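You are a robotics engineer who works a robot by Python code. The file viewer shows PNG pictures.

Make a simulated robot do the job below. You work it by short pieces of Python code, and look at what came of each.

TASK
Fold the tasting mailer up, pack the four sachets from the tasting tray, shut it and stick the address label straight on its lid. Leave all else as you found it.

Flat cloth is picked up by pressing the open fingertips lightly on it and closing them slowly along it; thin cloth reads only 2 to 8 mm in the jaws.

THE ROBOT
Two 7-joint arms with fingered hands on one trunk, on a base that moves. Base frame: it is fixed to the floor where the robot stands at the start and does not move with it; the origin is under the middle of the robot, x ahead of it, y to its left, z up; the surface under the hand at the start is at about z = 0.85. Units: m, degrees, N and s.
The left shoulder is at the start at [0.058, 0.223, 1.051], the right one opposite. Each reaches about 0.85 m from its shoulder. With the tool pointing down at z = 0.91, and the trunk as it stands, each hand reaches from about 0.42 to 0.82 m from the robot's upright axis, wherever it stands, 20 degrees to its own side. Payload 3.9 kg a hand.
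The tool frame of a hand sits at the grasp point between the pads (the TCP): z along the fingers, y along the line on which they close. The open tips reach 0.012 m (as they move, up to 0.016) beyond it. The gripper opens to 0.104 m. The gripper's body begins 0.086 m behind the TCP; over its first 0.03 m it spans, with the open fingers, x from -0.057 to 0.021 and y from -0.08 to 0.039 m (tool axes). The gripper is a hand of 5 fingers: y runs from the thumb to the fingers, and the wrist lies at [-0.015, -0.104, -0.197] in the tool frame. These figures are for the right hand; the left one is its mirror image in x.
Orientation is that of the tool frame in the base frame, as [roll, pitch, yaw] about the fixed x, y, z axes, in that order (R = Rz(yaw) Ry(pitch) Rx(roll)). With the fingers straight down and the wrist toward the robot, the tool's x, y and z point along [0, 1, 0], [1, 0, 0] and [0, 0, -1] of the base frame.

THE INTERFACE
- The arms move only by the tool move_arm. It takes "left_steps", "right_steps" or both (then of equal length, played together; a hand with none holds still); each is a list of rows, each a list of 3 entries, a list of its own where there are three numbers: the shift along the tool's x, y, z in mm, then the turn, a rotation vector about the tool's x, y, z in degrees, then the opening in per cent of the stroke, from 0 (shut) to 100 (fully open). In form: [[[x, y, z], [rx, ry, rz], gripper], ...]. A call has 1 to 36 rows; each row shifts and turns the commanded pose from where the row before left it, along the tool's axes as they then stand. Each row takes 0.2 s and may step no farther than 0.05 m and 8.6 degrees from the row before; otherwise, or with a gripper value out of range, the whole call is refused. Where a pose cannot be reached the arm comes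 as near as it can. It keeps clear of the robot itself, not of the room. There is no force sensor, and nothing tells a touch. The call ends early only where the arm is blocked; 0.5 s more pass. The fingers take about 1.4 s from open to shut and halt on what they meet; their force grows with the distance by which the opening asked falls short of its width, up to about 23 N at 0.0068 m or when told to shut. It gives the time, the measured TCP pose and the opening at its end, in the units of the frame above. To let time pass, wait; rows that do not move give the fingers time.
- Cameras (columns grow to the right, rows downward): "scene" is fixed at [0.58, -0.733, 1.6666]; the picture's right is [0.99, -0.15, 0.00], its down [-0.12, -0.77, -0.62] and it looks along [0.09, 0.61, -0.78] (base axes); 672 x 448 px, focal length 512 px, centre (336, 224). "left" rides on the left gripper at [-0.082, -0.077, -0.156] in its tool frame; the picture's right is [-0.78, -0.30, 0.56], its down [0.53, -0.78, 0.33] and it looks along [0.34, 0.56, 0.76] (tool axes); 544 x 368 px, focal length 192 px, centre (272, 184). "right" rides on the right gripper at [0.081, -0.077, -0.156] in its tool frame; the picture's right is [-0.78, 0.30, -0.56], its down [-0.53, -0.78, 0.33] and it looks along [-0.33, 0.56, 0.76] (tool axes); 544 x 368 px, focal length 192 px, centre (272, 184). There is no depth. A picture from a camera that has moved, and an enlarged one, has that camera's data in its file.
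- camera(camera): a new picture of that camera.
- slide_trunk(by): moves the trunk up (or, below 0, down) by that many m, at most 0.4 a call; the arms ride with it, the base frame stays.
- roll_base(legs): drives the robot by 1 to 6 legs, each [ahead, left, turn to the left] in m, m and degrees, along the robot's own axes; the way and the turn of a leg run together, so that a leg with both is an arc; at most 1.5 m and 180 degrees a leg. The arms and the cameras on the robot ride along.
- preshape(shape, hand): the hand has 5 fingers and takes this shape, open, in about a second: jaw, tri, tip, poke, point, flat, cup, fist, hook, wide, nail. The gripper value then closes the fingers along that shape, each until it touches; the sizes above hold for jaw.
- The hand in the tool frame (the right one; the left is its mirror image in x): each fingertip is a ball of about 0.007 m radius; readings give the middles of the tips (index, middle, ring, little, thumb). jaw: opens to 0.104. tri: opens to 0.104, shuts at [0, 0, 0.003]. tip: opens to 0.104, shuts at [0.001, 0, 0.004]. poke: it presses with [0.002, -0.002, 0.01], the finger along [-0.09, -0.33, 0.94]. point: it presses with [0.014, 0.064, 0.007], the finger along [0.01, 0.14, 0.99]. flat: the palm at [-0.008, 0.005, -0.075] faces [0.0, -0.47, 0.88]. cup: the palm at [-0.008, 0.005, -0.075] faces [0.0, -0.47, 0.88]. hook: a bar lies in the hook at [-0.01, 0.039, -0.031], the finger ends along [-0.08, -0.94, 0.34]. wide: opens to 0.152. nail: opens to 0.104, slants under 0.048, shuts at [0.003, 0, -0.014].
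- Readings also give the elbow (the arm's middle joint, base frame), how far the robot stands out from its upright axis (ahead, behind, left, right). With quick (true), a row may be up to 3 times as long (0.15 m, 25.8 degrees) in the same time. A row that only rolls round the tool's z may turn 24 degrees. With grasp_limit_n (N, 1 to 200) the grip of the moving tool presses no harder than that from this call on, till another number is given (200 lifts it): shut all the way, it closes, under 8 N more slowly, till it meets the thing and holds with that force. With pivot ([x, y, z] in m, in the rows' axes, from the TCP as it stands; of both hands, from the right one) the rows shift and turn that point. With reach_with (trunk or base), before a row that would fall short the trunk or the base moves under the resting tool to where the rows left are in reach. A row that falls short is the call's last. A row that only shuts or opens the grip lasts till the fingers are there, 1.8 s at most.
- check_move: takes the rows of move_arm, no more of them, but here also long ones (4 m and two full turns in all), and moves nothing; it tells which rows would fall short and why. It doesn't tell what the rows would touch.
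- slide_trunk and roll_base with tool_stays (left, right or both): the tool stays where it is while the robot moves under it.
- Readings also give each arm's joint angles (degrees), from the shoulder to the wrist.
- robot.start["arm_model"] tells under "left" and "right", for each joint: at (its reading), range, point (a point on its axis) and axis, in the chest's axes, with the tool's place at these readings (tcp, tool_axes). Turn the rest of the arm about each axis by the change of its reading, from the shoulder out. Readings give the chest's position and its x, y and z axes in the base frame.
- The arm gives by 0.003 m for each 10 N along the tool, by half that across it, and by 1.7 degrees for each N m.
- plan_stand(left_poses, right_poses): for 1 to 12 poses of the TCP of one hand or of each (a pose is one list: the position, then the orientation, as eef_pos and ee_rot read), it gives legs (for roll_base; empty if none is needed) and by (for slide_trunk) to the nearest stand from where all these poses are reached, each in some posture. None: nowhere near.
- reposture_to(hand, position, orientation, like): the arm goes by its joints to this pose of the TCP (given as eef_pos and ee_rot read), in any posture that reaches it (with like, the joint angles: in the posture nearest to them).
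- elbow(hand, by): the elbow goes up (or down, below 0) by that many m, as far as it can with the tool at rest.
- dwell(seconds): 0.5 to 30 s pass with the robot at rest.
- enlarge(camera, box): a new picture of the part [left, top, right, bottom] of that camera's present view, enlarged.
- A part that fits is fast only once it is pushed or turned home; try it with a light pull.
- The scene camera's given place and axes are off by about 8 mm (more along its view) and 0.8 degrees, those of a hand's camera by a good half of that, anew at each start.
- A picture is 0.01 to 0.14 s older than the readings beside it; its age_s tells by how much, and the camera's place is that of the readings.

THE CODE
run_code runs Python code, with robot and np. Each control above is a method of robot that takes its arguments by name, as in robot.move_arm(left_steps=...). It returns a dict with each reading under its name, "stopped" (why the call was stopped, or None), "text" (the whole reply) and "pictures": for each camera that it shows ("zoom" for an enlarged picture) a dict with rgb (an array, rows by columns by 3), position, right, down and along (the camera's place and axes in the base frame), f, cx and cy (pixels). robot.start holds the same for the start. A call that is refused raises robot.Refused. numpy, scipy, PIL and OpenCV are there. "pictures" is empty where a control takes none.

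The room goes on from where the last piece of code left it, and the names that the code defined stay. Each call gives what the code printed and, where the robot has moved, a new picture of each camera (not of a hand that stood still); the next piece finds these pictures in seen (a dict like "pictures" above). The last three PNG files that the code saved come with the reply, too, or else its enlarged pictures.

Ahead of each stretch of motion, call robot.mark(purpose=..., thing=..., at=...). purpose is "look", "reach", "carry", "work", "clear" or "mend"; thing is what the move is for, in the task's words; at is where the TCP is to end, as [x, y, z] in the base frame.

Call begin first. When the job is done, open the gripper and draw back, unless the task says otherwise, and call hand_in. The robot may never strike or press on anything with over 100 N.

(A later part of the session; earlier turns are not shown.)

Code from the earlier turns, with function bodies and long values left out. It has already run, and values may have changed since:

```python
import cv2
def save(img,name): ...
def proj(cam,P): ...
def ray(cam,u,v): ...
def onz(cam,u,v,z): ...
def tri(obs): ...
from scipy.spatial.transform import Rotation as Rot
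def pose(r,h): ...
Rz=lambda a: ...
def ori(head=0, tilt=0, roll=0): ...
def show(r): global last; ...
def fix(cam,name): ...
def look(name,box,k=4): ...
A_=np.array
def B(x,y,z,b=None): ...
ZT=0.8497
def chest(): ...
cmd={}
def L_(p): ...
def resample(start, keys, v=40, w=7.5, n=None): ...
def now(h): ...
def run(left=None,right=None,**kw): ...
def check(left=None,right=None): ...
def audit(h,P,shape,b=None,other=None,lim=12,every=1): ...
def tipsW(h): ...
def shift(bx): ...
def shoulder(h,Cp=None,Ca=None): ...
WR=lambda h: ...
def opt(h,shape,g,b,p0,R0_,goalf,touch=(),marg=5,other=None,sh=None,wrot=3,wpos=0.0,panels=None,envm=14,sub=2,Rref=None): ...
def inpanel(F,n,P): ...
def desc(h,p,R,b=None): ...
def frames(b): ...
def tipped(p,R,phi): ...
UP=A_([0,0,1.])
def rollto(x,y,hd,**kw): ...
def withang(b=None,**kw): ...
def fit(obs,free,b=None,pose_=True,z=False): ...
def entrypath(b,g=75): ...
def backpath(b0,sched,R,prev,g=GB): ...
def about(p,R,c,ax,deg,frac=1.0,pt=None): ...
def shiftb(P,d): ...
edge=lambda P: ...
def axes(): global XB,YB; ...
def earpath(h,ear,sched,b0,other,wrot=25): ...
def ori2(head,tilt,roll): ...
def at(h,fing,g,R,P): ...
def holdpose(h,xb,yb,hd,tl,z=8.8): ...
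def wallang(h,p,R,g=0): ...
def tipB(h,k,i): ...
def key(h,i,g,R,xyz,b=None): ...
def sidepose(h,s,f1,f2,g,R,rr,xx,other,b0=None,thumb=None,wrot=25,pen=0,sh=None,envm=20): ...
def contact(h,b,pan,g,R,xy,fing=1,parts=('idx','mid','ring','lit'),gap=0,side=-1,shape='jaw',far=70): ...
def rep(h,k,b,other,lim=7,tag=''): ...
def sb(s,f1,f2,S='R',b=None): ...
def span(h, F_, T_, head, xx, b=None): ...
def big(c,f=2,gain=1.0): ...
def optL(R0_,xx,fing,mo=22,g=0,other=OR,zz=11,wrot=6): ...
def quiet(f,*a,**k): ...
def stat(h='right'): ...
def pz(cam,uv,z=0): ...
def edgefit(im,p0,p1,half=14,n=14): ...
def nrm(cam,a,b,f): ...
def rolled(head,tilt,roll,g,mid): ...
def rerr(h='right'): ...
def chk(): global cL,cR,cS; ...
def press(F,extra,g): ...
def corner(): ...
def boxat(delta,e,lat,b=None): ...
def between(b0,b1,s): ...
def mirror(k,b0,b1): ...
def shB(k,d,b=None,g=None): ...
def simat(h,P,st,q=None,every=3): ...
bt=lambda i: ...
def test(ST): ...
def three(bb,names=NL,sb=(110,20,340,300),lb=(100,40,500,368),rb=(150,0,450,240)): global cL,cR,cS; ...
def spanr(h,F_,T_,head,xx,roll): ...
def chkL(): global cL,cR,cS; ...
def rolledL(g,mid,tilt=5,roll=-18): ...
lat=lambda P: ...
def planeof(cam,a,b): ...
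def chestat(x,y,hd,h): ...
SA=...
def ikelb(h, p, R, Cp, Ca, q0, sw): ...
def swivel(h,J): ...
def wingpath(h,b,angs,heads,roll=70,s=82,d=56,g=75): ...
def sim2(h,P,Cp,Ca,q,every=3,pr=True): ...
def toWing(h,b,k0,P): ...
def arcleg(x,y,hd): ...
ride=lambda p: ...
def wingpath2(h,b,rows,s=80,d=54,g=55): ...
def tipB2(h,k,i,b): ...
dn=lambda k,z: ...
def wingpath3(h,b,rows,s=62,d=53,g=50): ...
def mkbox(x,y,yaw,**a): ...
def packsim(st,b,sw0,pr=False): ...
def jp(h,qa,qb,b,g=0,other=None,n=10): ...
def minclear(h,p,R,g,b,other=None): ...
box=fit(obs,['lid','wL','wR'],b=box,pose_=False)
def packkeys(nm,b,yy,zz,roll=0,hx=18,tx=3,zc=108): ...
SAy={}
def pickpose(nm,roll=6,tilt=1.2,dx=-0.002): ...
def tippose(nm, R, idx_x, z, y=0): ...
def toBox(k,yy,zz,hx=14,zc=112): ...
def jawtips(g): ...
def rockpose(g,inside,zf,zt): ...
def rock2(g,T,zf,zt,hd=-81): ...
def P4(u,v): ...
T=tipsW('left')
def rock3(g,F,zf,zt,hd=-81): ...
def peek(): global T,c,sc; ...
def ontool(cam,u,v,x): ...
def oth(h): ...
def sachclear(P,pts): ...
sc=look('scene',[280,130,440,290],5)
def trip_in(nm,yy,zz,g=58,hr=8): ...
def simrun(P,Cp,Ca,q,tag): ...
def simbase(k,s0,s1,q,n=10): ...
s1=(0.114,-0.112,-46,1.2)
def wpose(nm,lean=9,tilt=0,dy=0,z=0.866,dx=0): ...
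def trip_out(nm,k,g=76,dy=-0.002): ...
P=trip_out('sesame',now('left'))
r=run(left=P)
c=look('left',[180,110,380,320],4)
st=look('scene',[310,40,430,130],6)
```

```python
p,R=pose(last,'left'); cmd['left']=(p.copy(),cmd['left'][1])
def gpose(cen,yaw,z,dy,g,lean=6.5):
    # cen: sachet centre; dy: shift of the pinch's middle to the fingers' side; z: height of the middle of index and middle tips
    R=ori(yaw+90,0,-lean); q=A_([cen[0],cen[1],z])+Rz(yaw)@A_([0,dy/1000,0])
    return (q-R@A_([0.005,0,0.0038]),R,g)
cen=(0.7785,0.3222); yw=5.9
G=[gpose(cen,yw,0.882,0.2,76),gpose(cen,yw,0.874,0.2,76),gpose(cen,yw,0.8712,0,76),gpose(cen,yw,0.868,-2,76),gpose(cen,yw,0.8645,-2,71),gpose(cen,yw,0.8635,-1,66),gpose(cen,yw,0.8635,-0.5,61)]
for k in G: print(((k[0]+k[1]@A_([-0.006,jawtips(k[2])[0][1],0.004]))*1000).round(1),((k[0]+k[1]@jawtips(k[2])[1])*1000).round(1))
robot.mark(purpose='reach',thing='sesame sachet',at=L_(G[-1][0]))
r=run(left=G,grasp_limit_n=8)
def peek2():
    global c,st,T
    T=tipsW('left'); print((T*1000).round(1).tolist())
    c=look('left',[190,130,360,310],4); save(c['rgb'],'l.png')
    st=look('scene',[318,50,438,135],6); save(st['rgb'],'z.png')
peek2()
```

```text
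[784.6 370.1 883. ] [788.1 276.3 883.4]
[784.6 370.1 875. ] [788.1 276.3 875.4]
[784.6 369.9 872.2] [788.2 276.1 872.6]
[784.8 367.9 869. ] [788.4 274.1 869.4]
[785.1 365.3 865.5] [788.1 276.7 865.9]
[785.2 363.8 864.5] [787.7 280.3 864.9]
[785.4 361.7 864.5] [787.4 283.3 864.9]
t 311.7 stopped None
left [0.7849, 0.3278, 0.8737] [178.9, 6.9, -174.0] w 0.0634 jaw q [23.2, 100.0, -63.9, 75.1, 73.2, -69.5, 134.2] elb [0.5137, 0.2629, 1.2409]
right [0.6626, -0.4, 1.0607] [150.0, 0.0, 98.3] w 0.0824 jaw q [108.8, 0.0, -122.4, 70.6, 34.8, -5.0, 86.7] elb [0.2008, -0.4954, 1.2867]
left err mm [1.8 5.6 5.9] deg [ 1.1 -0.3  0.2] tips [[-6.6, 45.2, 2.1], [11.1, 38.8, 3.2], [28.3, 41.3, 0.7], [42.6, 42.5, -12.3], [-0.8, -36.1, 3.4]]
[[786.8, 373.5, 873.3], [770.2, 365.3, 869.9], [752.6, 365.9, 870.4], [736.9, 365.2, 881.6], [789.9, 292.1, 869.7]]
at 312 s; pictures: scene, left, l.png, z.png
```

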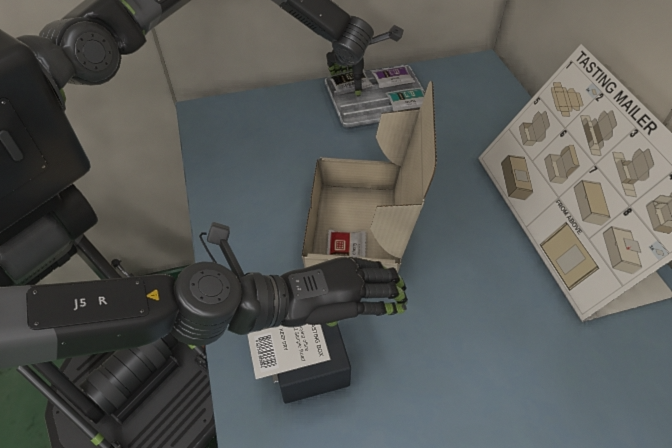

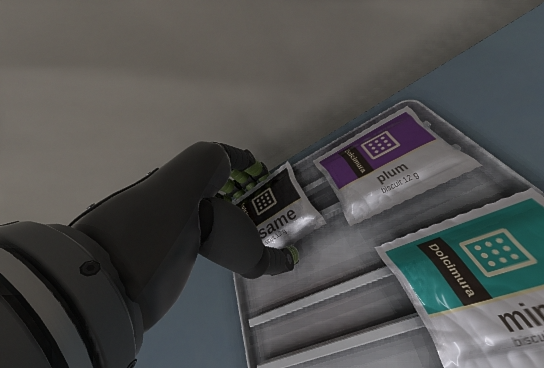

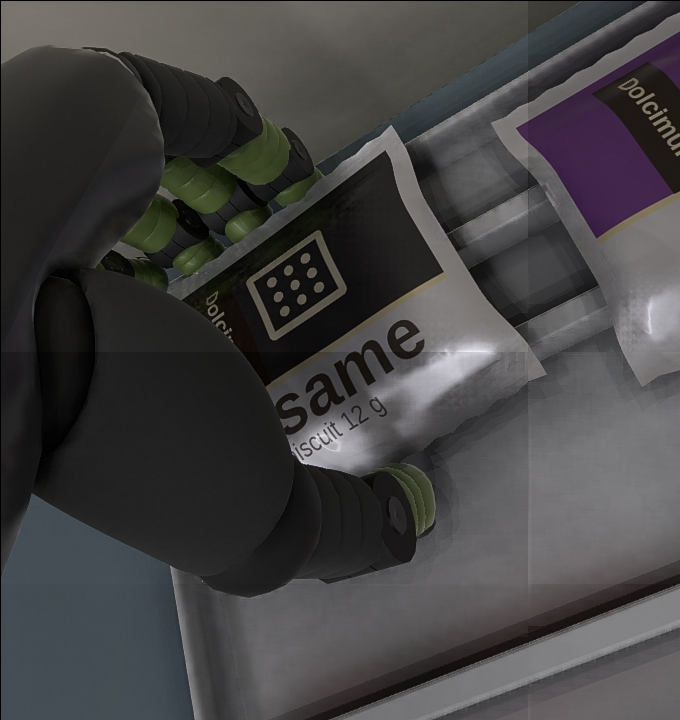

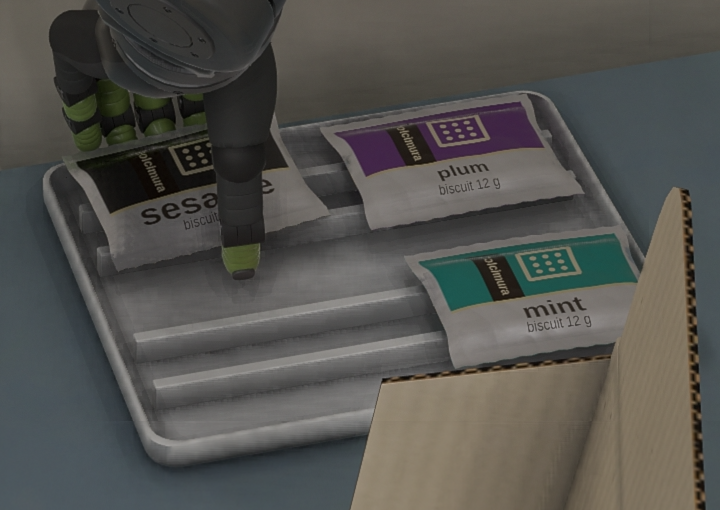

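```python
print(tri([(c,546,375),(st,328,212)]))
for z in (0.864,0.868,0.872,0.876,0.880,0.884):
    print(z,'FL',(onz(c,392,127,z)*1000).round(1),'FR',(onz(c,546,375,z)*1000).round(1),'R mid',(onz(c,400,466,z)*1000).round(1),'scene NL',(onz(st,65,160,z)*1000).round(1),'NR',(onz(st,117,268,z)*1000).round(1))
print(proj(c,T).round(0).tolist(),proj(st,T).round(0).tolist())
print('plum',(onz(c,492,122,0.872)*1000).round(1),(onz(st,321,127,0.8732)*1000).round(1))
```

```text
(array([0.8296, 0.3063, 0.8741]), [np.float64(0.001253265427524158), np.float64(0.0012532654275240547)])
0.864 FL [813.2 390.  864. ] FR [829.3 308.9 864. ] R mid [791.2 300.5 864. ] scene NL [727.3 373.8 864. ] NR [738.  297.1 864. ]
0.868 FL [814.1 386.8 868. ] FR [829.9 307.6 868. ] R mid [792.7 299.5 868. ] scene NL [726.5 368.3 868. ] NR [737.2 291.9 868. ]
0.872 FL [815.1 383.6 872. ] FR [830.4 306.3 872. ] R mid [794.1 298.4 872. ] scene NL [725.8 362.7 872. ] NR [736.4 286.8 872. ]
0.876 FL [816.  380.4 876. ] FR [831.  305.1 876. ] R mid [795.6 297.4 876. ] scene NL [725.  357.1 876. ] NR [735.6 281.6 876. ]
0.88 FL [817.  377.2 880. ] FR [831.5 303.8 880. ] R mid [797.1 296.3 880. ] scene NL [724.3 351.6 880. ] NR [734.8 276.4 880. ]
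0.884 FL [817.9 374.  884. ] FR [832.1 302.6 884. ] R mid [798.6 295.2 884. ] scene NL [723.5 346.  884. ] NR [734.  271.2 884. ]
[[307.0, 198.0], [266.0, 252.0], [213.0, 274.0], [143.0, 284.0], [394.0, 503.0]] [[202.0, 129.0], [167.0, 151.0], [126.0, 153.0], [90.0, 135.0], [243.0, 252.0]]
plum [839.8 370.9 872. ] [837.5 367.2 873.2]
at 312 s; pictures: none, as the robot has not moved
```

```python
zz=robot.enlarge(camera='left',box=[250,215,340,276])['pictures']['zoom']; save(np.clip(cv2.resize(zz['rgb'],None,fx=1.6,fy=1.6,interpolation=cv2.INTER_CUBIC)*1.7,0,255).astype(np.uint8),'a.png')
zz=robot.enlarge(camera='scene',box=[325,62,385,102])['pictures']['zoom']; save(np.clip(zz['rgb']*1.6,0,255).astype(np.uint8),'b.png')
```

```text
at 312 s; pictures: a.png, b.png
```

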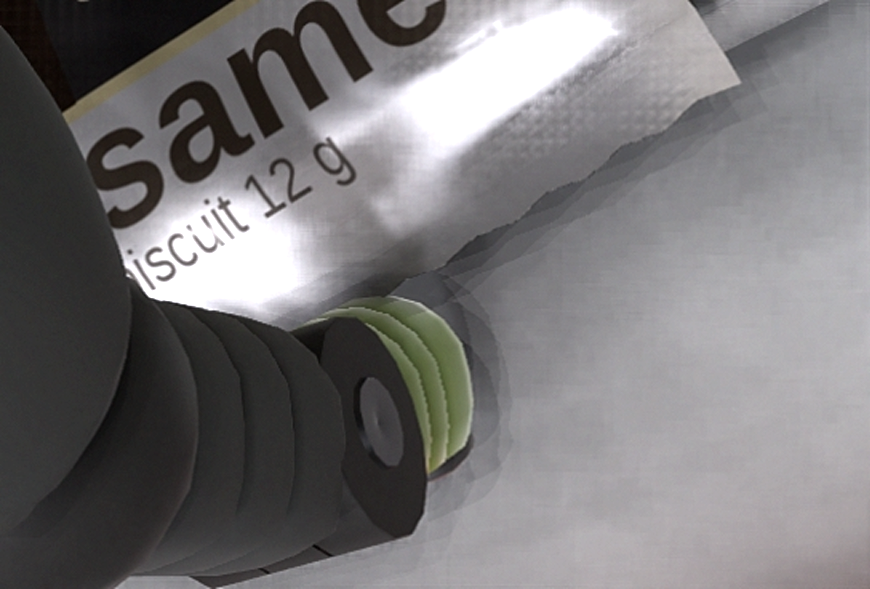

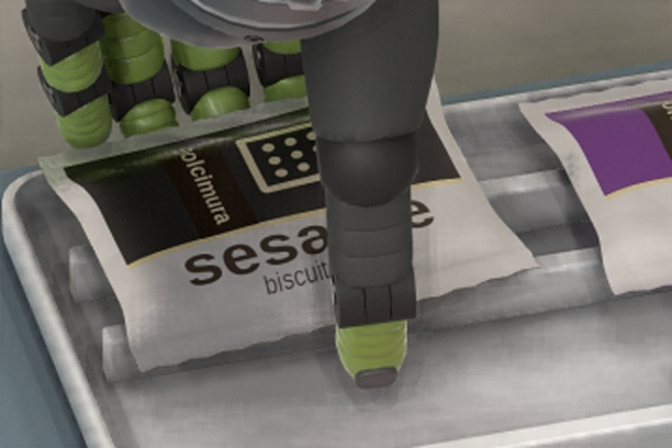

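```python
za=fix(robot.enlarge(camera='left',box=[250,215,340,276])['pictures']['zoom'],'left'); zb=fix(zz,'scene')
print('thumb proj',proj(za,T[4])*1.6,proj(zb,T[4]))
def linetri(ca,uv,cb,uv1,uv2):
    n=np.cross(ray(cb,*uv1),ray(cb,*uv2)); d=ray(ca,*uv); t=((cb['position']-ca['position'])@n)/(d@n); return ca['position']+t*d
for u,v in[(440,270),(530,212),(600,172),(738,85)]:
    print((linetri(za,(u/1.6,v/1.6),zb,(412,297),(537,267))*1000).round(1))
print('thumb',(tri([(za,400/1.6,385/1.6),(zb,372,353)])[0]*1000).round(1))
```

```text
thumb proj [[372.2097 392.4418]] [[375.0239 336.0636]]
[800.5 299.2 874. ]
[809.8 301.5 873.8]
[816.9 302.6 874. ]
[830.6 305.7 873.9]
thumb [790.1 293.5 863.7]
at 312 s; pictures: 2191_zoom.png
```

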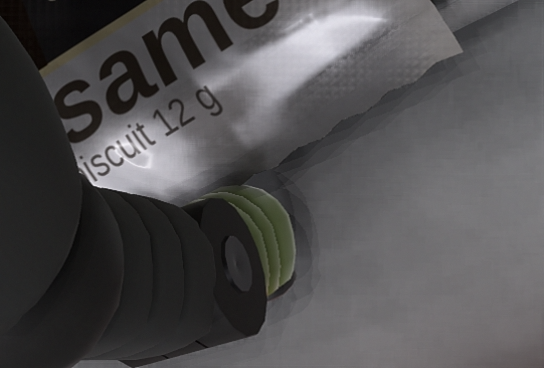

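```python
p,R,g=now('left')
U=[(p+A_([0,0.002,0.008]),R,g),(p+A_([-0.001,0.0,0.018]),R,g),(p+A_([-0.004,-0.004,0.036]),R,g)]
robot.mark(purpose='carry',thing='sesame sachet',at=L_(B(0,42,14)))
r=run(left=U); peek2()
```

```text
t 313.6 stopped None
left [0.7793, 0.3191, 0.9044] [-179.9, 6.6, -174.0] w 0.0619 jaw q [24.4, 104.9, -62.7, 80.3, 75.8, -71.5, 133.7] elb [0.5012, 0.2697, 1.2665]
right [0.6626, -0.3988, 1.0618] [150.0, 0.0, 98.3] w 0.0824 jaw q [108.8, 0.3, -122.3, 70.8, 34.7, -5.0, 86.6] elb [0.1954, -0.4955, 1.286]
left err mm [0.2 0.9 0.6] deg [-0.1 -0.1  0.1] tips [[-5.9, 38.0, 3.7], [10.4, 37.4, 4.5], [28.1, 40.5, 0.5], [41.7, 38.5, -12.9], [-0.4, -38.7, 3.2]]
[[781.6, 357.5, 901.3], [765.6, 355.3, 898.7], [747.4, 356.5, 900.6], [732.6, 352.9, 912.4], [784.1, 280.7, 901.3]]
at 314 s; pictures: scene, left, l.png, z.png
```

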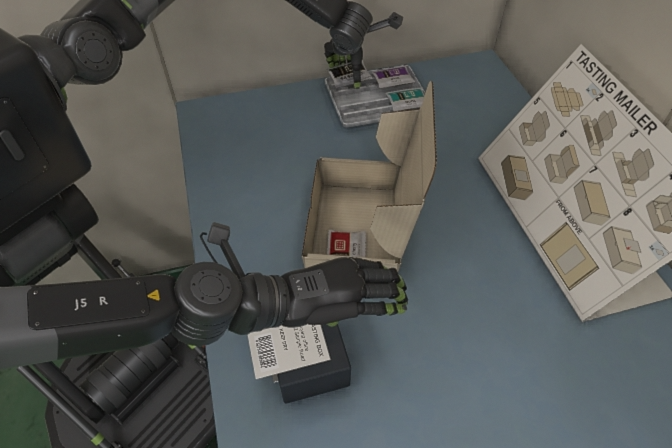

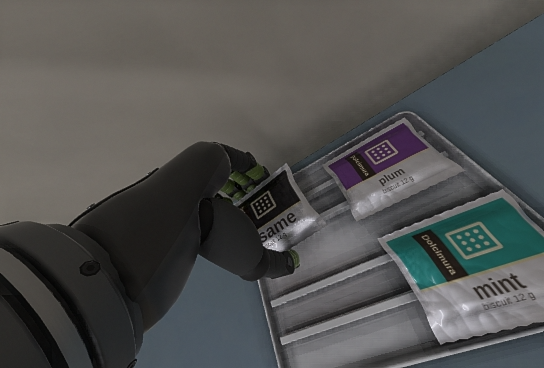

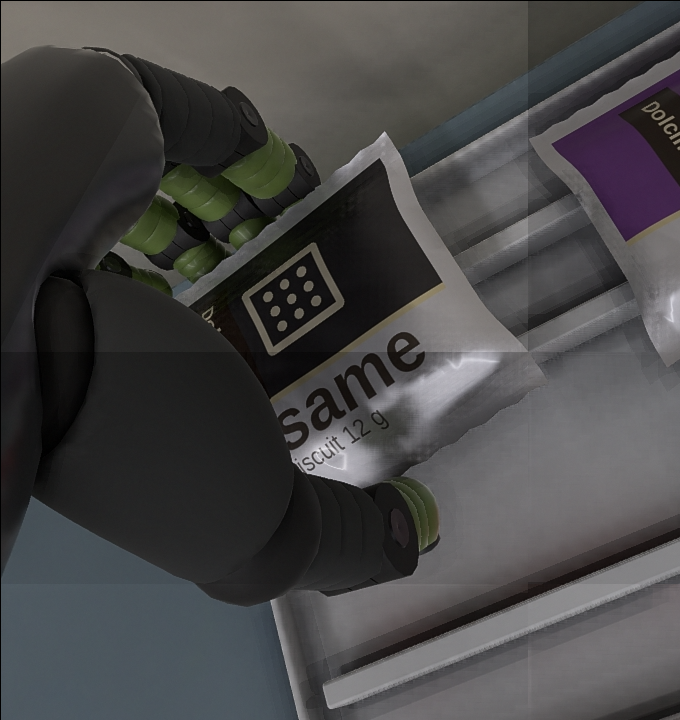

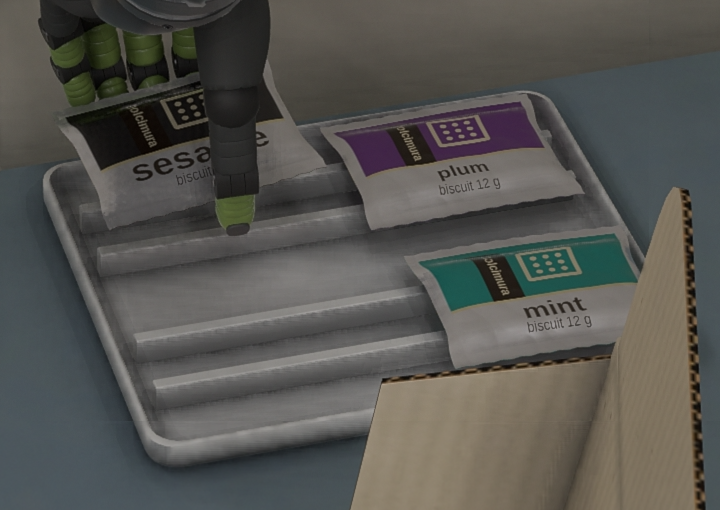

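```python
def carry_in(k,yy,zz,hr=0,lean=2,x=0):
    p,R,g=k; hd=np.degrees(np.arctan2(R[1,1],R[0,1]))
    keys=[(p+A_([-0.03,-0.045,0.04]),ori(hd-12,0,-6),g),(B(-72,205,110),ori2(66,0,-4),g),(B(-68,120,113),ori2(38,0,-2),g),(B(-48,max(yy,0)*0.6+28,112),ori2(hr+14,0,-1),g),(B(x-12,yy+(0 if yy>0 else 12),104),ori2(hr+2,0,-lean),g),(B(x,yy,75),ori2(hr,0,-lean),g),(B(x,yy,zz+12),ori2(hr,0,-lean),g)]
    return resample(k,keys,33,7.2)+[(B(x,yy,zz+3),ori2(hr,0,-lean),g),(B(x,yy,zz),ori2(hr,0,-lean),g)]
P=carry_in(now('left'),39,15); audit('left',P,'jaw',other=oth('left'),lim=14)
pts=A_([[x,y,-0.008] for x in np.linspace(-.043,.054,7) for y in np.linspace(-.036,.036,5)]); sachclear(P,pts)
simrun(P,*chest(),A_(last['left_joint angles']),'in');
```

```text
16 wL:lit1 10(226,187)
19 table:midT 18
20 base:midT 6(38,50) | table:midT 9
21 base:midT 3(38,50) | table:midT 6
   in 22 lat max 0.27 zmin 1.15 err 0.0 sw 6..40 end 7 [ 16.  83. -36. 116.  36. -60.  79.] dq 9.0
at 314 s; pictures: none, as the robot has not moved
```

```python
r=run(left=P); stat('left')
def peek3():
    global c,sc
    c=look('left',[160,110,400,330],3); save(c['rgb'],'l.png')
    sc=look('scene',[280,130,440,290],5); save(sc['rgb'],'z.png')
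peek3()
```

```text
t 318.4 stopped None
left [0.7192, -0.0841, 0.8684] [-179.8, 2.1, 76.4] w 0.0615 jaw q [15.1, 83.2, -35.0, 115.9, 37.1, -59.8, 78.9] elb [0.5373, 0.2357, 1.1551]
right [0.6628, -0.3991, 1.0616] [150.0, -0.1, 98.4] w 0.0824 jaw q [108.8, 0.1, -122.4, 70.7, 34.8, -5.0, 86.7] elb [0.1954, -0.4955, 1.286]
left err mm [ 2.  -0.5  0.9] deg [-0.   0.2  0.1] tips [[-5.9, 38.0, 3.7], [10.4, 37.4, 4.5], [28.1, 40.5, 0.5], [43.0, 38.8, -11.5], [-0.4, -38.7, 3.2]]
t 318.4 err [ 2.1 -0.   0.9] other [0.9 1.3 0.6] w 0.0615 tips y [33.  49.3 67.1 82.5 38.4] z [12.3 10.9 14.2 25.7 12.9] tool y [ 38.   37.4  40.5  38.8 -38.7]
at 318 s; pictures: scene, left, l.png, z.png
```

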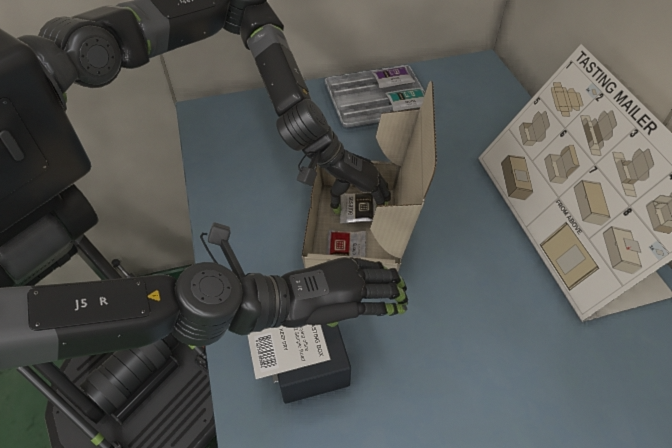

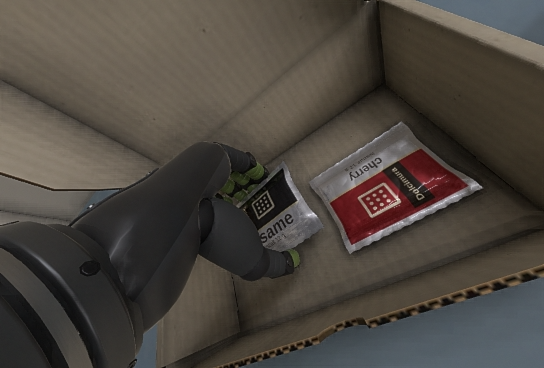

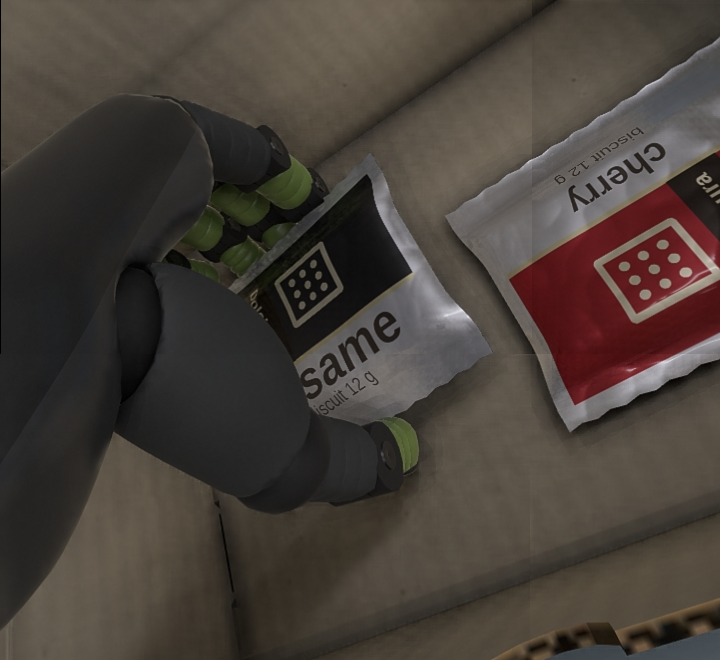

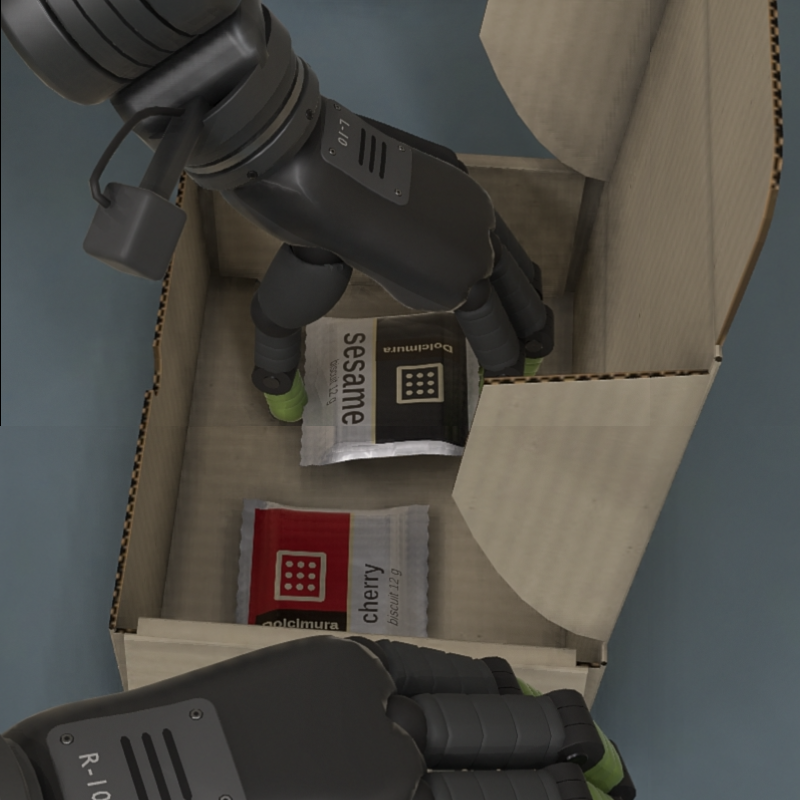

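```python
p,R,g=now('left')
Q=[(p,R,69),(p+UP*0.002,R,76),(p+UP*0.018,R,76),(B(-2,37,65),ori2(0,1,-1),76),(B(-14,37,102),ori2(2,2,0),76)]
robot.mark(purpose='clear',thing='sesame sachet',at=L_(Q[-1][0])); audit('left',Q[2:],'jaw',other=oth('left'),lim=12)
def trip_out2(nm,k,cen,yw,g=76):
    p,R,_=gpose(cen,yw,0.895,-0.5,g)
    keys=[(B(-46,60,118),ori2(16,3,0),g),(B(-68,120,120),ori2(38,3,-2),g),(B(-60,205,115),ori2(66,2,-5),g),(p+A_([-0.05,-0.05,0.045]),ori(yw+80,0,-7),g),(p,R,g)]
    return resample(k,keys,40,8.2)
cenP=(0.8895,0.3372); P=trip_out2('plum',Q[-1],cenP,5.8); audit('left',P,'jaw',other=oth('left'),lim=12); simrun(Q+P+[gpose(cenP,5.8,0.864,0,70)],*chest(),A_(last['left_joint angles']),'out')
r=run(left=Q)
sc=look('scene',[280,130,440,290],5); save(sc['rgb'],'a.png')
robot.mark(purpose='reach',thing='plum sachet',at=L_(gpose(cenP,5.8,0.865,0,70)[0]))
r=run(left=P)
c=look('left',[180,130,400,340],4); save(c['rgb'],'l.png'); cfull=fix(robot.camera(camera='left')['pictures']['left'],'left')
st=look('scene',[330,40,450,130],6); save(st['rgb'],'z.png'); print((tipsW('left')*1000).round(1),lat(A_(last['left_elbow'])))
```

```text
16 wall:mid1 6
   out 23 lat max 0.26 zmin 1.12 err 0.0 sw -5..30 end -5 [ 48.  71. -47.  23.  45. -76. 101.] dq 24.0
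t 320.9 stopped None
left [0.7066, -0.0816, 0.9559] [178.3, 0.1, 78.4] w 0.0792 jaw q [20.7, 89.7, -29.2, 125.0, 45.6, -71.3, 79.0] elb [0.5312, 0.2476, 1.1943]
right [0.664, -0.3991, 1.0611] [150.0, -0.2, 98.2] w 0.0824 jaw q [108.8, 0.1, -122.4, 70.6, 34.8, -5.0, 86.7] elb [0.1948, -0.4943, 1.2861]
left err mm [3.5 0.6 1.4] deg [-0.   0.3  0.1] tips [[-6.2, 47.4, 3.8], [11.5, 45.8, 4.4], [28.0, 47.7, 0.8], [43.1, 47.7, -15.4], [0.1, -48.3, 3.1]]
t 325.6 stopped None
left [0.8964, 0.3385, 0.8982] [-179.9, 6.3, -174.2] w 0.0793 jaw q [49.3, 71.6, -37.2, 24.7, 36.2, -79.9, 97.4] elb [0.5701, 0.1765, 1.133]
right [0.6636, -0.3993, 1.0615] [150.0, 0.0, 98.3] w 0.0824 jaw q [108.7, 0.3, -122.3, 70.8, 34.7, -5.0, 86.6] elb [0.1956, -0.4951, 1.2862]
left err mm [ 2.3  1.3 -1.1] deg [-0.1  0.2 -0. ] tips [[-6.2, 47.4, 3.8], [11.5, 45.8, 4.4], [28.0, 47.7, 0.8], [43.1, 47.7, -15.4], [0.1, -48.3, 3.1]]
[[898.2 386.3 895. ]
 [880.9 383.  892.5]
 [864.  383.2 894.2]
 [847.3 381.5 908.7]
 [901.5 290.5 895.2]] 0.15369069795664547
at 326 s; pictures: scene, left, a.png, l.png, z.png
```

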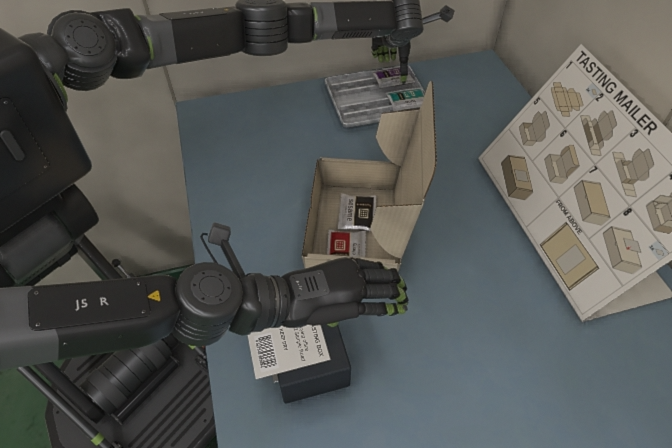

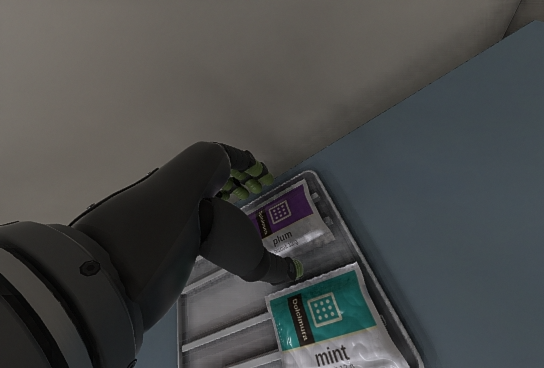

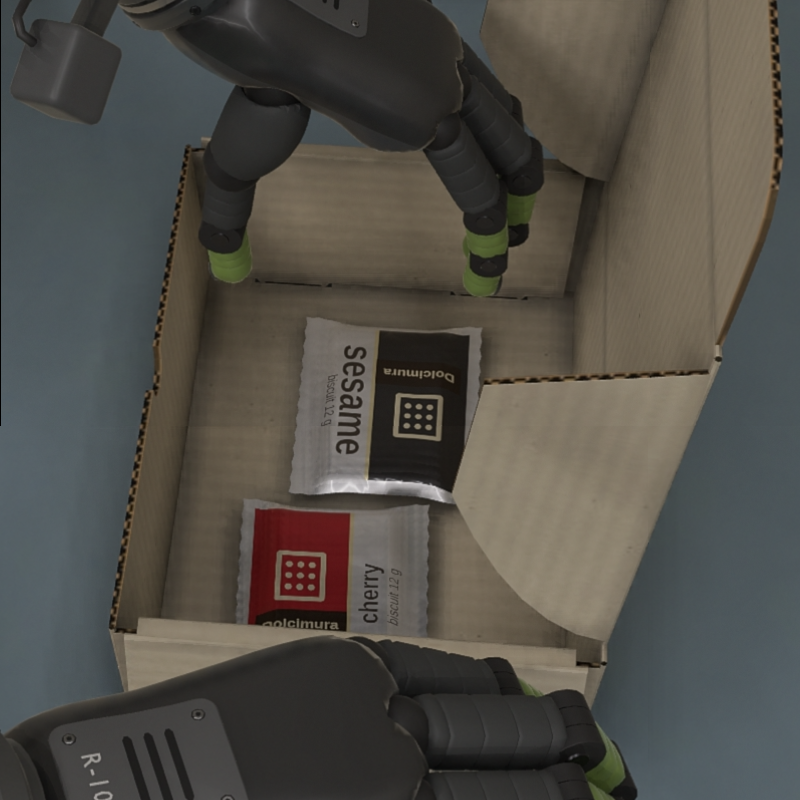

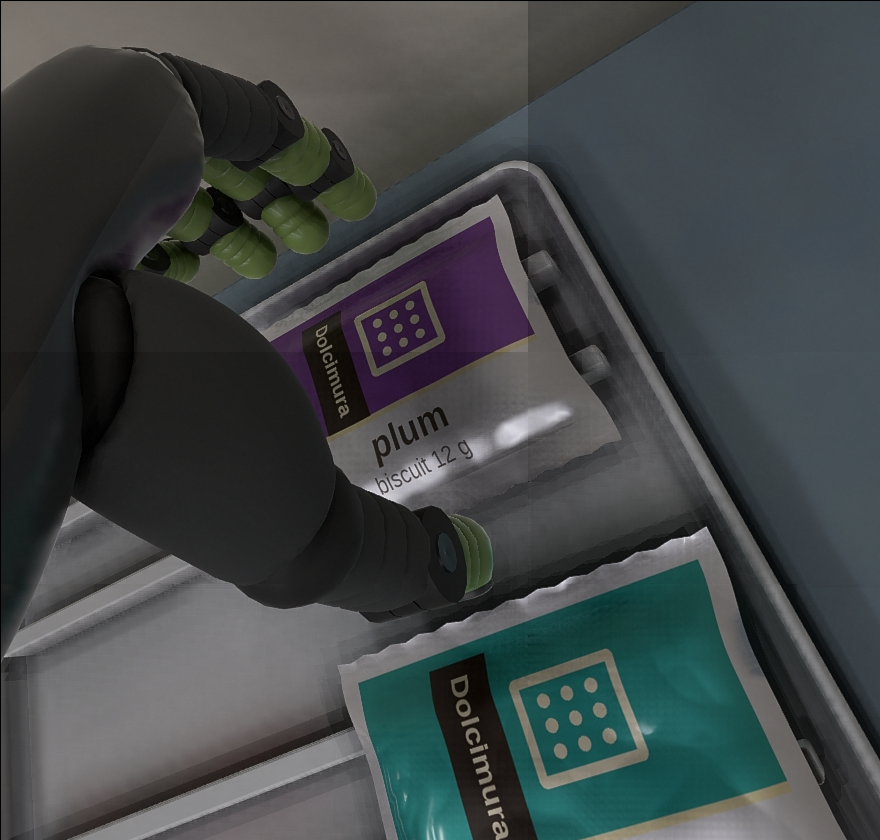

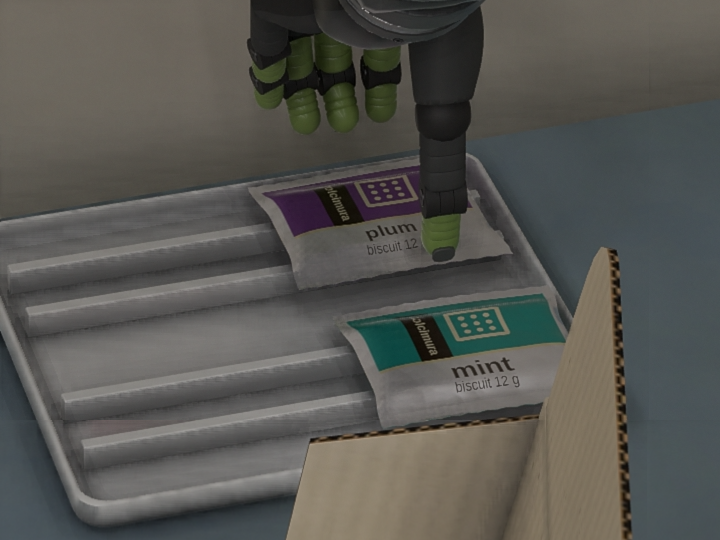

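```python
f=lambda pts,z,cam=None:[(onz(cam or c,u,v,z)*1000).round(1)[:2].tolist() for u,v in pts]
for z in (0.8732,0.871):
    print(z,'left edge',f([(497,195),(430,233),(370,268),(300,312)],z)); print('  right edge',f([(622,438),(550,467),(480,497)],z)); print('  mint left',f([(707,527),(600,567),(500,607),(400,648),(339,665)],z))
print('rim',f([(470,180),(400,222),(300,284)],0.865))
print('tri plum FR',(tri([(c,622,438),(st,512,253)])[0]*1000).round(1),'mint NL',(tri([(c,339,665),(st,333,314)])[0]*1000).round(1))
print('tips in scene',proj(st,tipsW('left')).round(0).tolist()); print('tips in hand',proj(c,tipsW('left')).round(0).tolist())
p,R=pose(last,'left'); print(np.linalg.norm(p+R@WR('left')-shoulder('left',*chest())))
```

```text
0.8732 left edge [[934.7, 378.9], [912.8, 376.7], [892.1, 374.3], [866.6, 370.4]]
  right edge [[942.5, 306.6], [924.5, 305.5], [905.9, 304.0]]
  mint left [[952.2, 284.4], [928.0, 282.6], [903.4, 280.4], [876.8, 277.7], [859.9, 277.6]]
0.871 left edge [[934.3, 380.2], [912.1, 377.9], [891.2, 375.5], [865.4, 371.6]]
  right edge [[942.2, 307.0], [924.0, 305.9], [905.1, 304.5]]
  mint left [[952.0, 284.5], [927.6, 282.8], [902.7, 280.5], [875.7, 277.8], [858.6, 277.7]]
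rim [[927.1, 392.4], [902.2, 389.4], [864.0, 384.2]]
tri plum FR [940.5 308.1 869.5] mint NL [856.6 278.6 869.9]
tips in scene [[382.0, 104.0], [343.0, 117.0], [305.0, 117.0], [269.0, 93.0], [441.0, 237.0]]
tips in hand [[343.0, 196.0], [298.0, 235.0], [246.0, 255.0], [168.0, 266.0], [443.0, 559.0]]
0.6236524417468006
at 326 s; pictures: none, as the robot has not moved
```

```python
p,R=pose(last,'left'); cmd['left']=(p.copy(),cmd['left'][1])
cen=(0.8895,0.3386); yw=6.3
def yf2dy(yf,g): return yf-(15+1.035*g)/2
G=[gpose(cen,yw,z,yf2dy(yf,g),g,7.5) for yf,z,g in [(45.3,0.885,72),(45.3,0.876,72),(44,0.873,72),(42,0.8703,72),(40.3,0.867,72),(39.3,0.8645,67),(37.7,0.864,61)]]
for k in G: print(((k[0]+k[1]@A_([-0.006,jawtips(k[2])[0][1],0.004]))*1000).round(1),((k[0]+k[1]@jawtips(k[2])[1])*1000).round(1))
simrun(G,*chest(),A_(last['left_joint angles']),'g'); check(left=G);
```

```text
[895.4 384.8 886.2] [899.2 295.2 886.4]
[895.4 384.8 877.2] [899.2 295.2 877.4]
[895.5 383.5 874.2] [899.3 293.9 874.4]
[895.8 381.5 871.5] [899.5 291.9 871.7]
[895.9 379.9 868.2] [899.7 290.2 868.4]
[896.1 378.9 865.7] [899.3 294.4 865.9]
[896.2 377.3 865.2] [898.8 298.9 865.4]
   g 7 lat max 0.17 zmin 1.12 err 0.0 sw -11..-10 end -11 [ 44.  70. -37.  25.  38. -77. 101.] dq 2.0
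every row is in reach
left fingertips at the last pose, as now bent (base frame): [[0.894, 0.385, 0.866], [0.878, 0.382, 0.863], [0.86, 0.381, 0.864], [0.843, 0.38, 0.878], [0.899, 0.29, 0.866]]
at 326 s; pictures: scene
```

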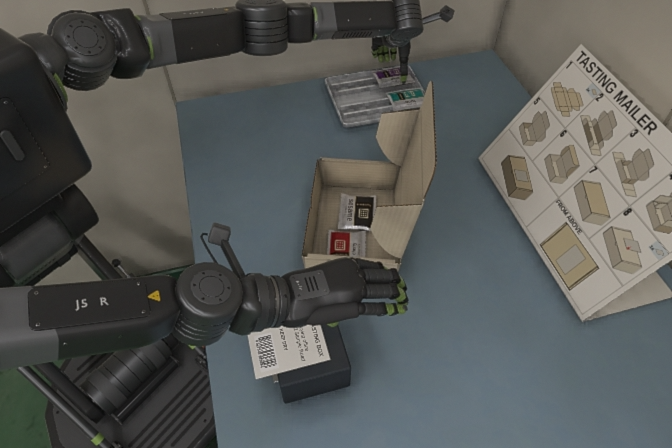

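```python
r=run(left=G[:5]+[(G[4][0]-UP*0.0015,G[4][1],72)])
def peek2():
    global c,st,T
    T=tipsW('left'); print((T*1000).round(1).tolist())
    c=look('left',[190,130,360,310],4); save(np.clip(c['rgb']*1.3,0,255).astype(np.uint8),'l.png')
    st=look('scene',[350,45,450,125],6); save(st['rgb'],'z.png')
peek2()
```

```text
t 327.3 stopped None
left [0.8942, 0.3341, 0.8694] [-179.7, 7.2, -173.6] w 0.0758 jaw q [44.0, 70.5, -35.9, 25.2, 38.3, -77.4, 100.9] elb [0.5669, 0.1781, 1.1235]
right [0.6637, -0.3994, 1.0615] [150.0, 0.0, 98.2] w 0.0824 jaw q [108.7, 0.3, -122.3, 70.8, 34.7, -5.0, 86.6] elb [0.1956, -0.4951, 1.2862]
left err mm [-0.2 -0.6 -0.5] deg [-0.3  0.3  0.1] tips [[-6.2, 43.5, 3.4], [11.0, 44.4, 3.4], [28.3, 44.7, 0.8], [43.0, 45.8, -13.3], [-0.1, -46.4, 2.4]]
[[895.9, 378.0, 866.6], [878.9, 377.0, 864.4], [861.4, 375.4, 864.8], [845.1, 374.7, 877.0], [899.7, 288.0, 867.3]]
at 327 s; pictures: scene, left, l.png, z.png
```

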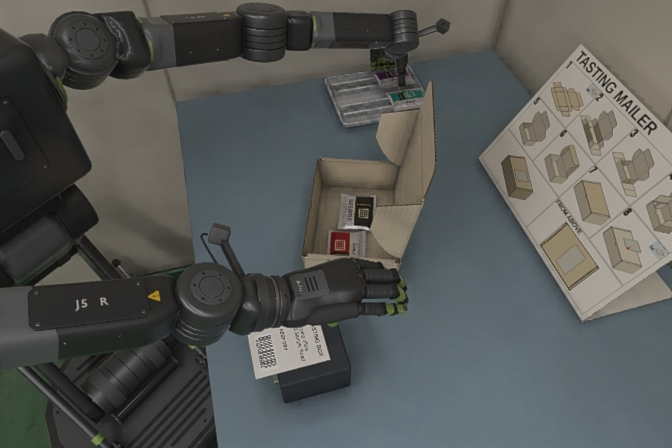

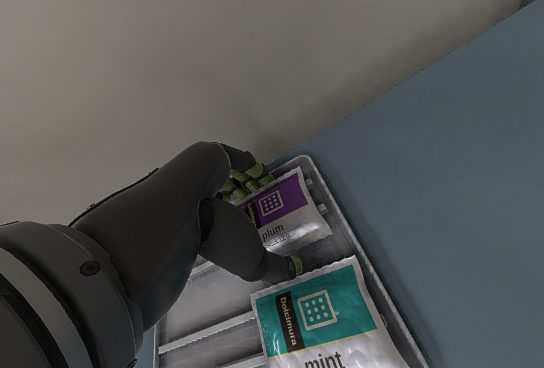

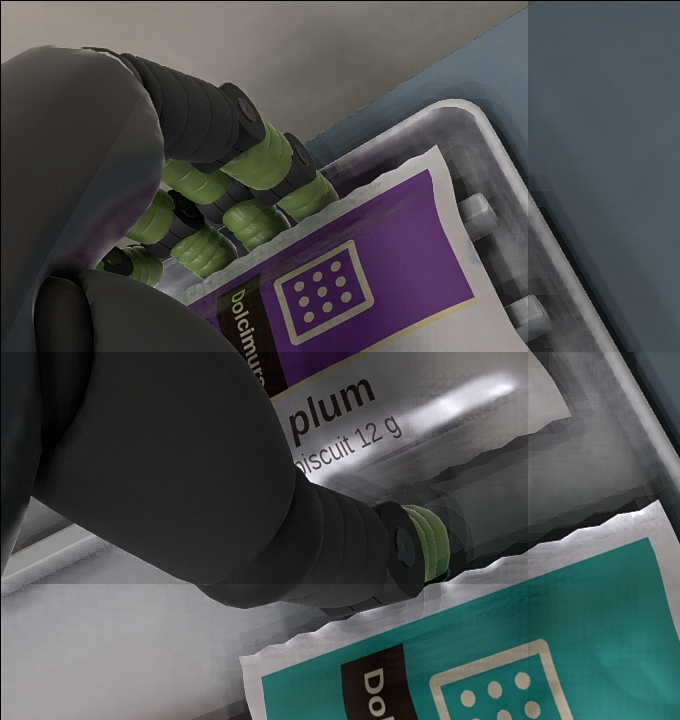

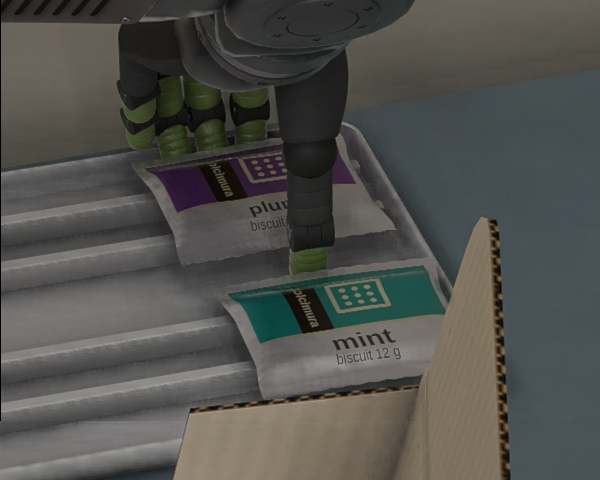

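```python
def gpose(cen,yaw,z,dy,g,lean=6.5,tilt=0):
    R=ori(yaw+90,tilt,-lean); q=A_([cen[0],cen[1],z])+Rz(yaw)@A_([0,dy/1000,0])
    return (q-R@A_([0.005,0,0.0038]),R,g)
G2=[gpose(cen,yw,0.8645,yf2dy(39.3,67),67,7.5,1.5),gpose(cen,yw,0.864,yf2dy(37.7,61),61,7.5,2),gpose(cen,yw,0.864,yf2dy(37.7,61),61,7.5,2)]
p,R,g=G2[-1]; U=[(p+A_([0,-0.001,0.006]),R,g),(p+A_([-0.001,-0.002,0.018]),R,g),(p+A_([-0.005,-0.005,0.036]),R,g)]
r=run(left=G2)
robot.mark(purpose='carry',thing='plum sachet',at=L_(B(-10,-52,22)))
r=run(left=U); peek2()
```

```text
t 328.6 stopped None
left [0.8932, 0.338, 0.8683] [178.2, 7.3, -173.5] w 0.0631 jaw q [44.1, 70.0, -36.8, 25.1, 36.6, -77.3, 102.2] elb [0.5705, 0.173, 1.1235]
right [0.6636, -0.3992, 1.0615] [150.0, -0.1, 98.4] w 0.0824 jaw q [108.7, 0.3, -122.3, 70.8, 34.7, -5.0, 86.6] elb [0.1956, -0.4951, 1.2862]
left err mm [-0.9  0.4 -0.1] deg [-0.2  0.2  0.2] tips [[-6.3, 39.8, 4.2], [10.8, 37.1, 4.5], [27.5, 39.5, 1.0], [43.3, 40.5, -12.1], [0.2, -37.6, 3.6]]
t 329.7 stopped None
left [0.8881, 0.3327, 0.9059] [178.2, 7.4, -173.5] w 0.063 jaw q [38.8, 76.0, -34.7, 36.8, 40.7, -83.9, 105.2] elb [0.5562, 0.2017, 1.1407]
right [0.6638, -0.4006, 1.0604] [149.9, 0.0, 98.2] w 0.0824 jaw q [108.7, 0.3, -122.3, 70.8, 34.7, -5.0, 86.6] elb [0.1956, -0.4951, 1.2862]
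left err mm [-1.   0.1  1.5] deg [-0.2  0.1  0.2] tips [[-5.7, 39.1, 4.4], [11.1, 39.5, 4.0], [27.7, 38.3, 0.4], [42.6, 38.7, -12.2], [0.1, -40.1, 2.9]]
[[889.7, 372.4, 903.5], [873.0, 370.8, 901.7], [856.4, 367.6, 903.1], [840.1, 365.8, 913.7], [893.1, 293.0, 901.8]]
at 330 s; pictures: scene, left, l.png, z.png
```

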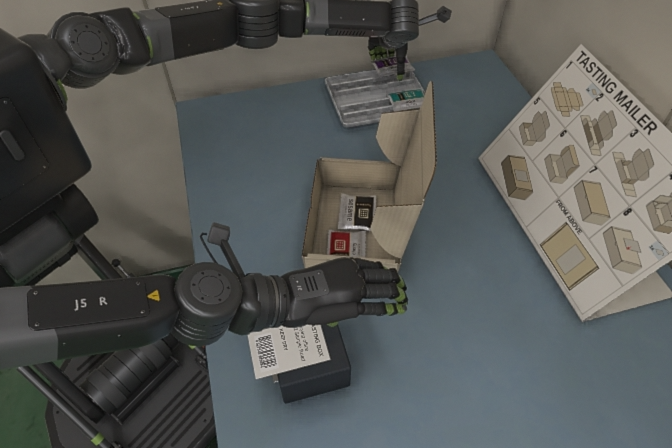

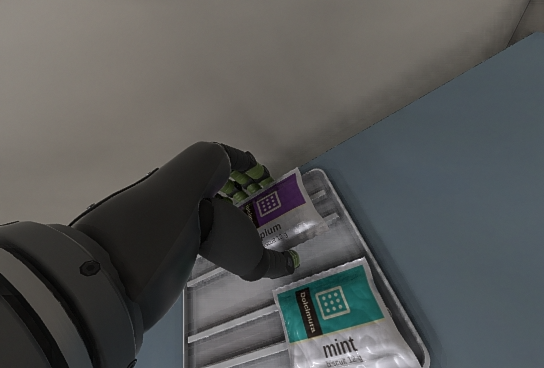

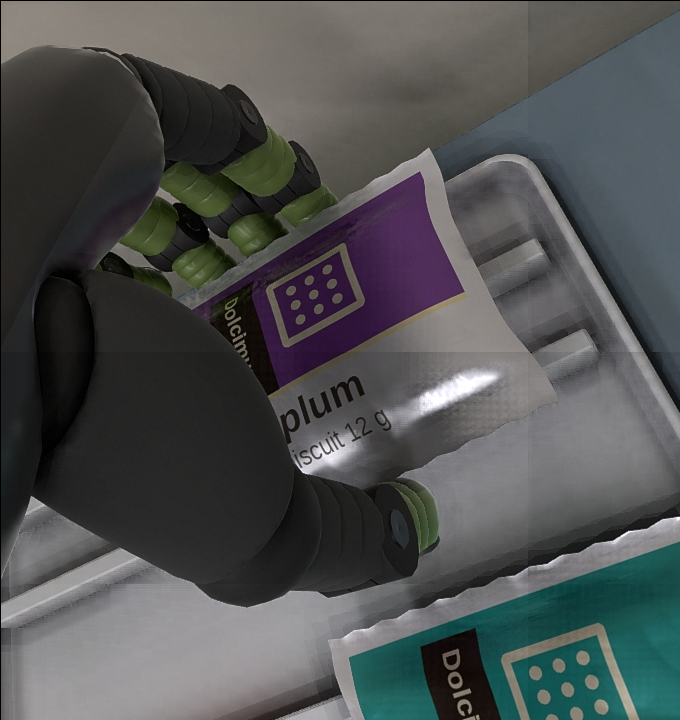

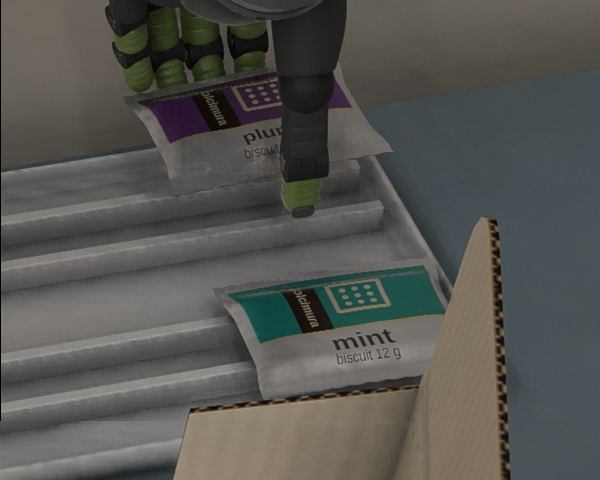

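```python
P=carry_in(now('left'),-47,22,lean=5,x=-9); audit('left',P,'jaw',other=oth('left'),lim=14); sachclear(P,pts)
simrun(P,*chest(),A_(last['left_joint angles']),'in')
mc=min(minclear('left',*k,box,oth('left')) for k in P[:-4]); print(mc)
if mc>8:
    r=run(left=P); stat('left'); peek3()
```

```text
21 front:th1 13(-166,-46)
22 base:midT 13(29,-37) | front:th1 11(-157,-46) | table:midT 16
23 base:midT 10(29,-37) | front:th1 11(-154,-46) | table:midT 13
   in 24 lat max 0.27 zmin 1.09 err 0.0 sw -11..29 end -10 [ 29.  68. -42. 117.  32. -74.  79.] dq 12.0
23.76370532410854
t 335.4 stopped None
left [0.6878, -0.1675, 0.8774] [-179.9, 5.1, 76.4] w 0.0627 jaw q [21.3, 64.4, -30.7, 117.7, 31.1, -77.5, 74.6] elb [0.5411, 0.1832, 1.0667]
right [0.6641, -0.4007, 1.0602] [149.9, 0.0, 98.2] w 0.0824 jaw q [109.0, 0.1, -122.5, 70.7, 34.9, -5.0, 86.8] elb [0.1936, -0.4918, 1.2864]
left err mm [-0.2 -2.5  2.9] deg [-0.1  0.1  0.1] tips [[-6.0, 38.1, 4.5], [11.1, 39.5, 4.0], [27.7, 38.3, 0.4], [43.5, 40.4, -12.4], [0.4, -39.1, 3.4]]
t 335.4 err [ 0.4 -2.5  2.9] other [ 2.5  0.1 -0.9] w 0.0627 tips y [-55.8 -38.7 -21.9  -5.  -49.5] z [20.9 19.9 22.  33.3 21.5] tool y [ 38.1  39.5  38.3  40.4 -39.1]
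at 335 s; pictures: scene, left, l.png, z.png
```

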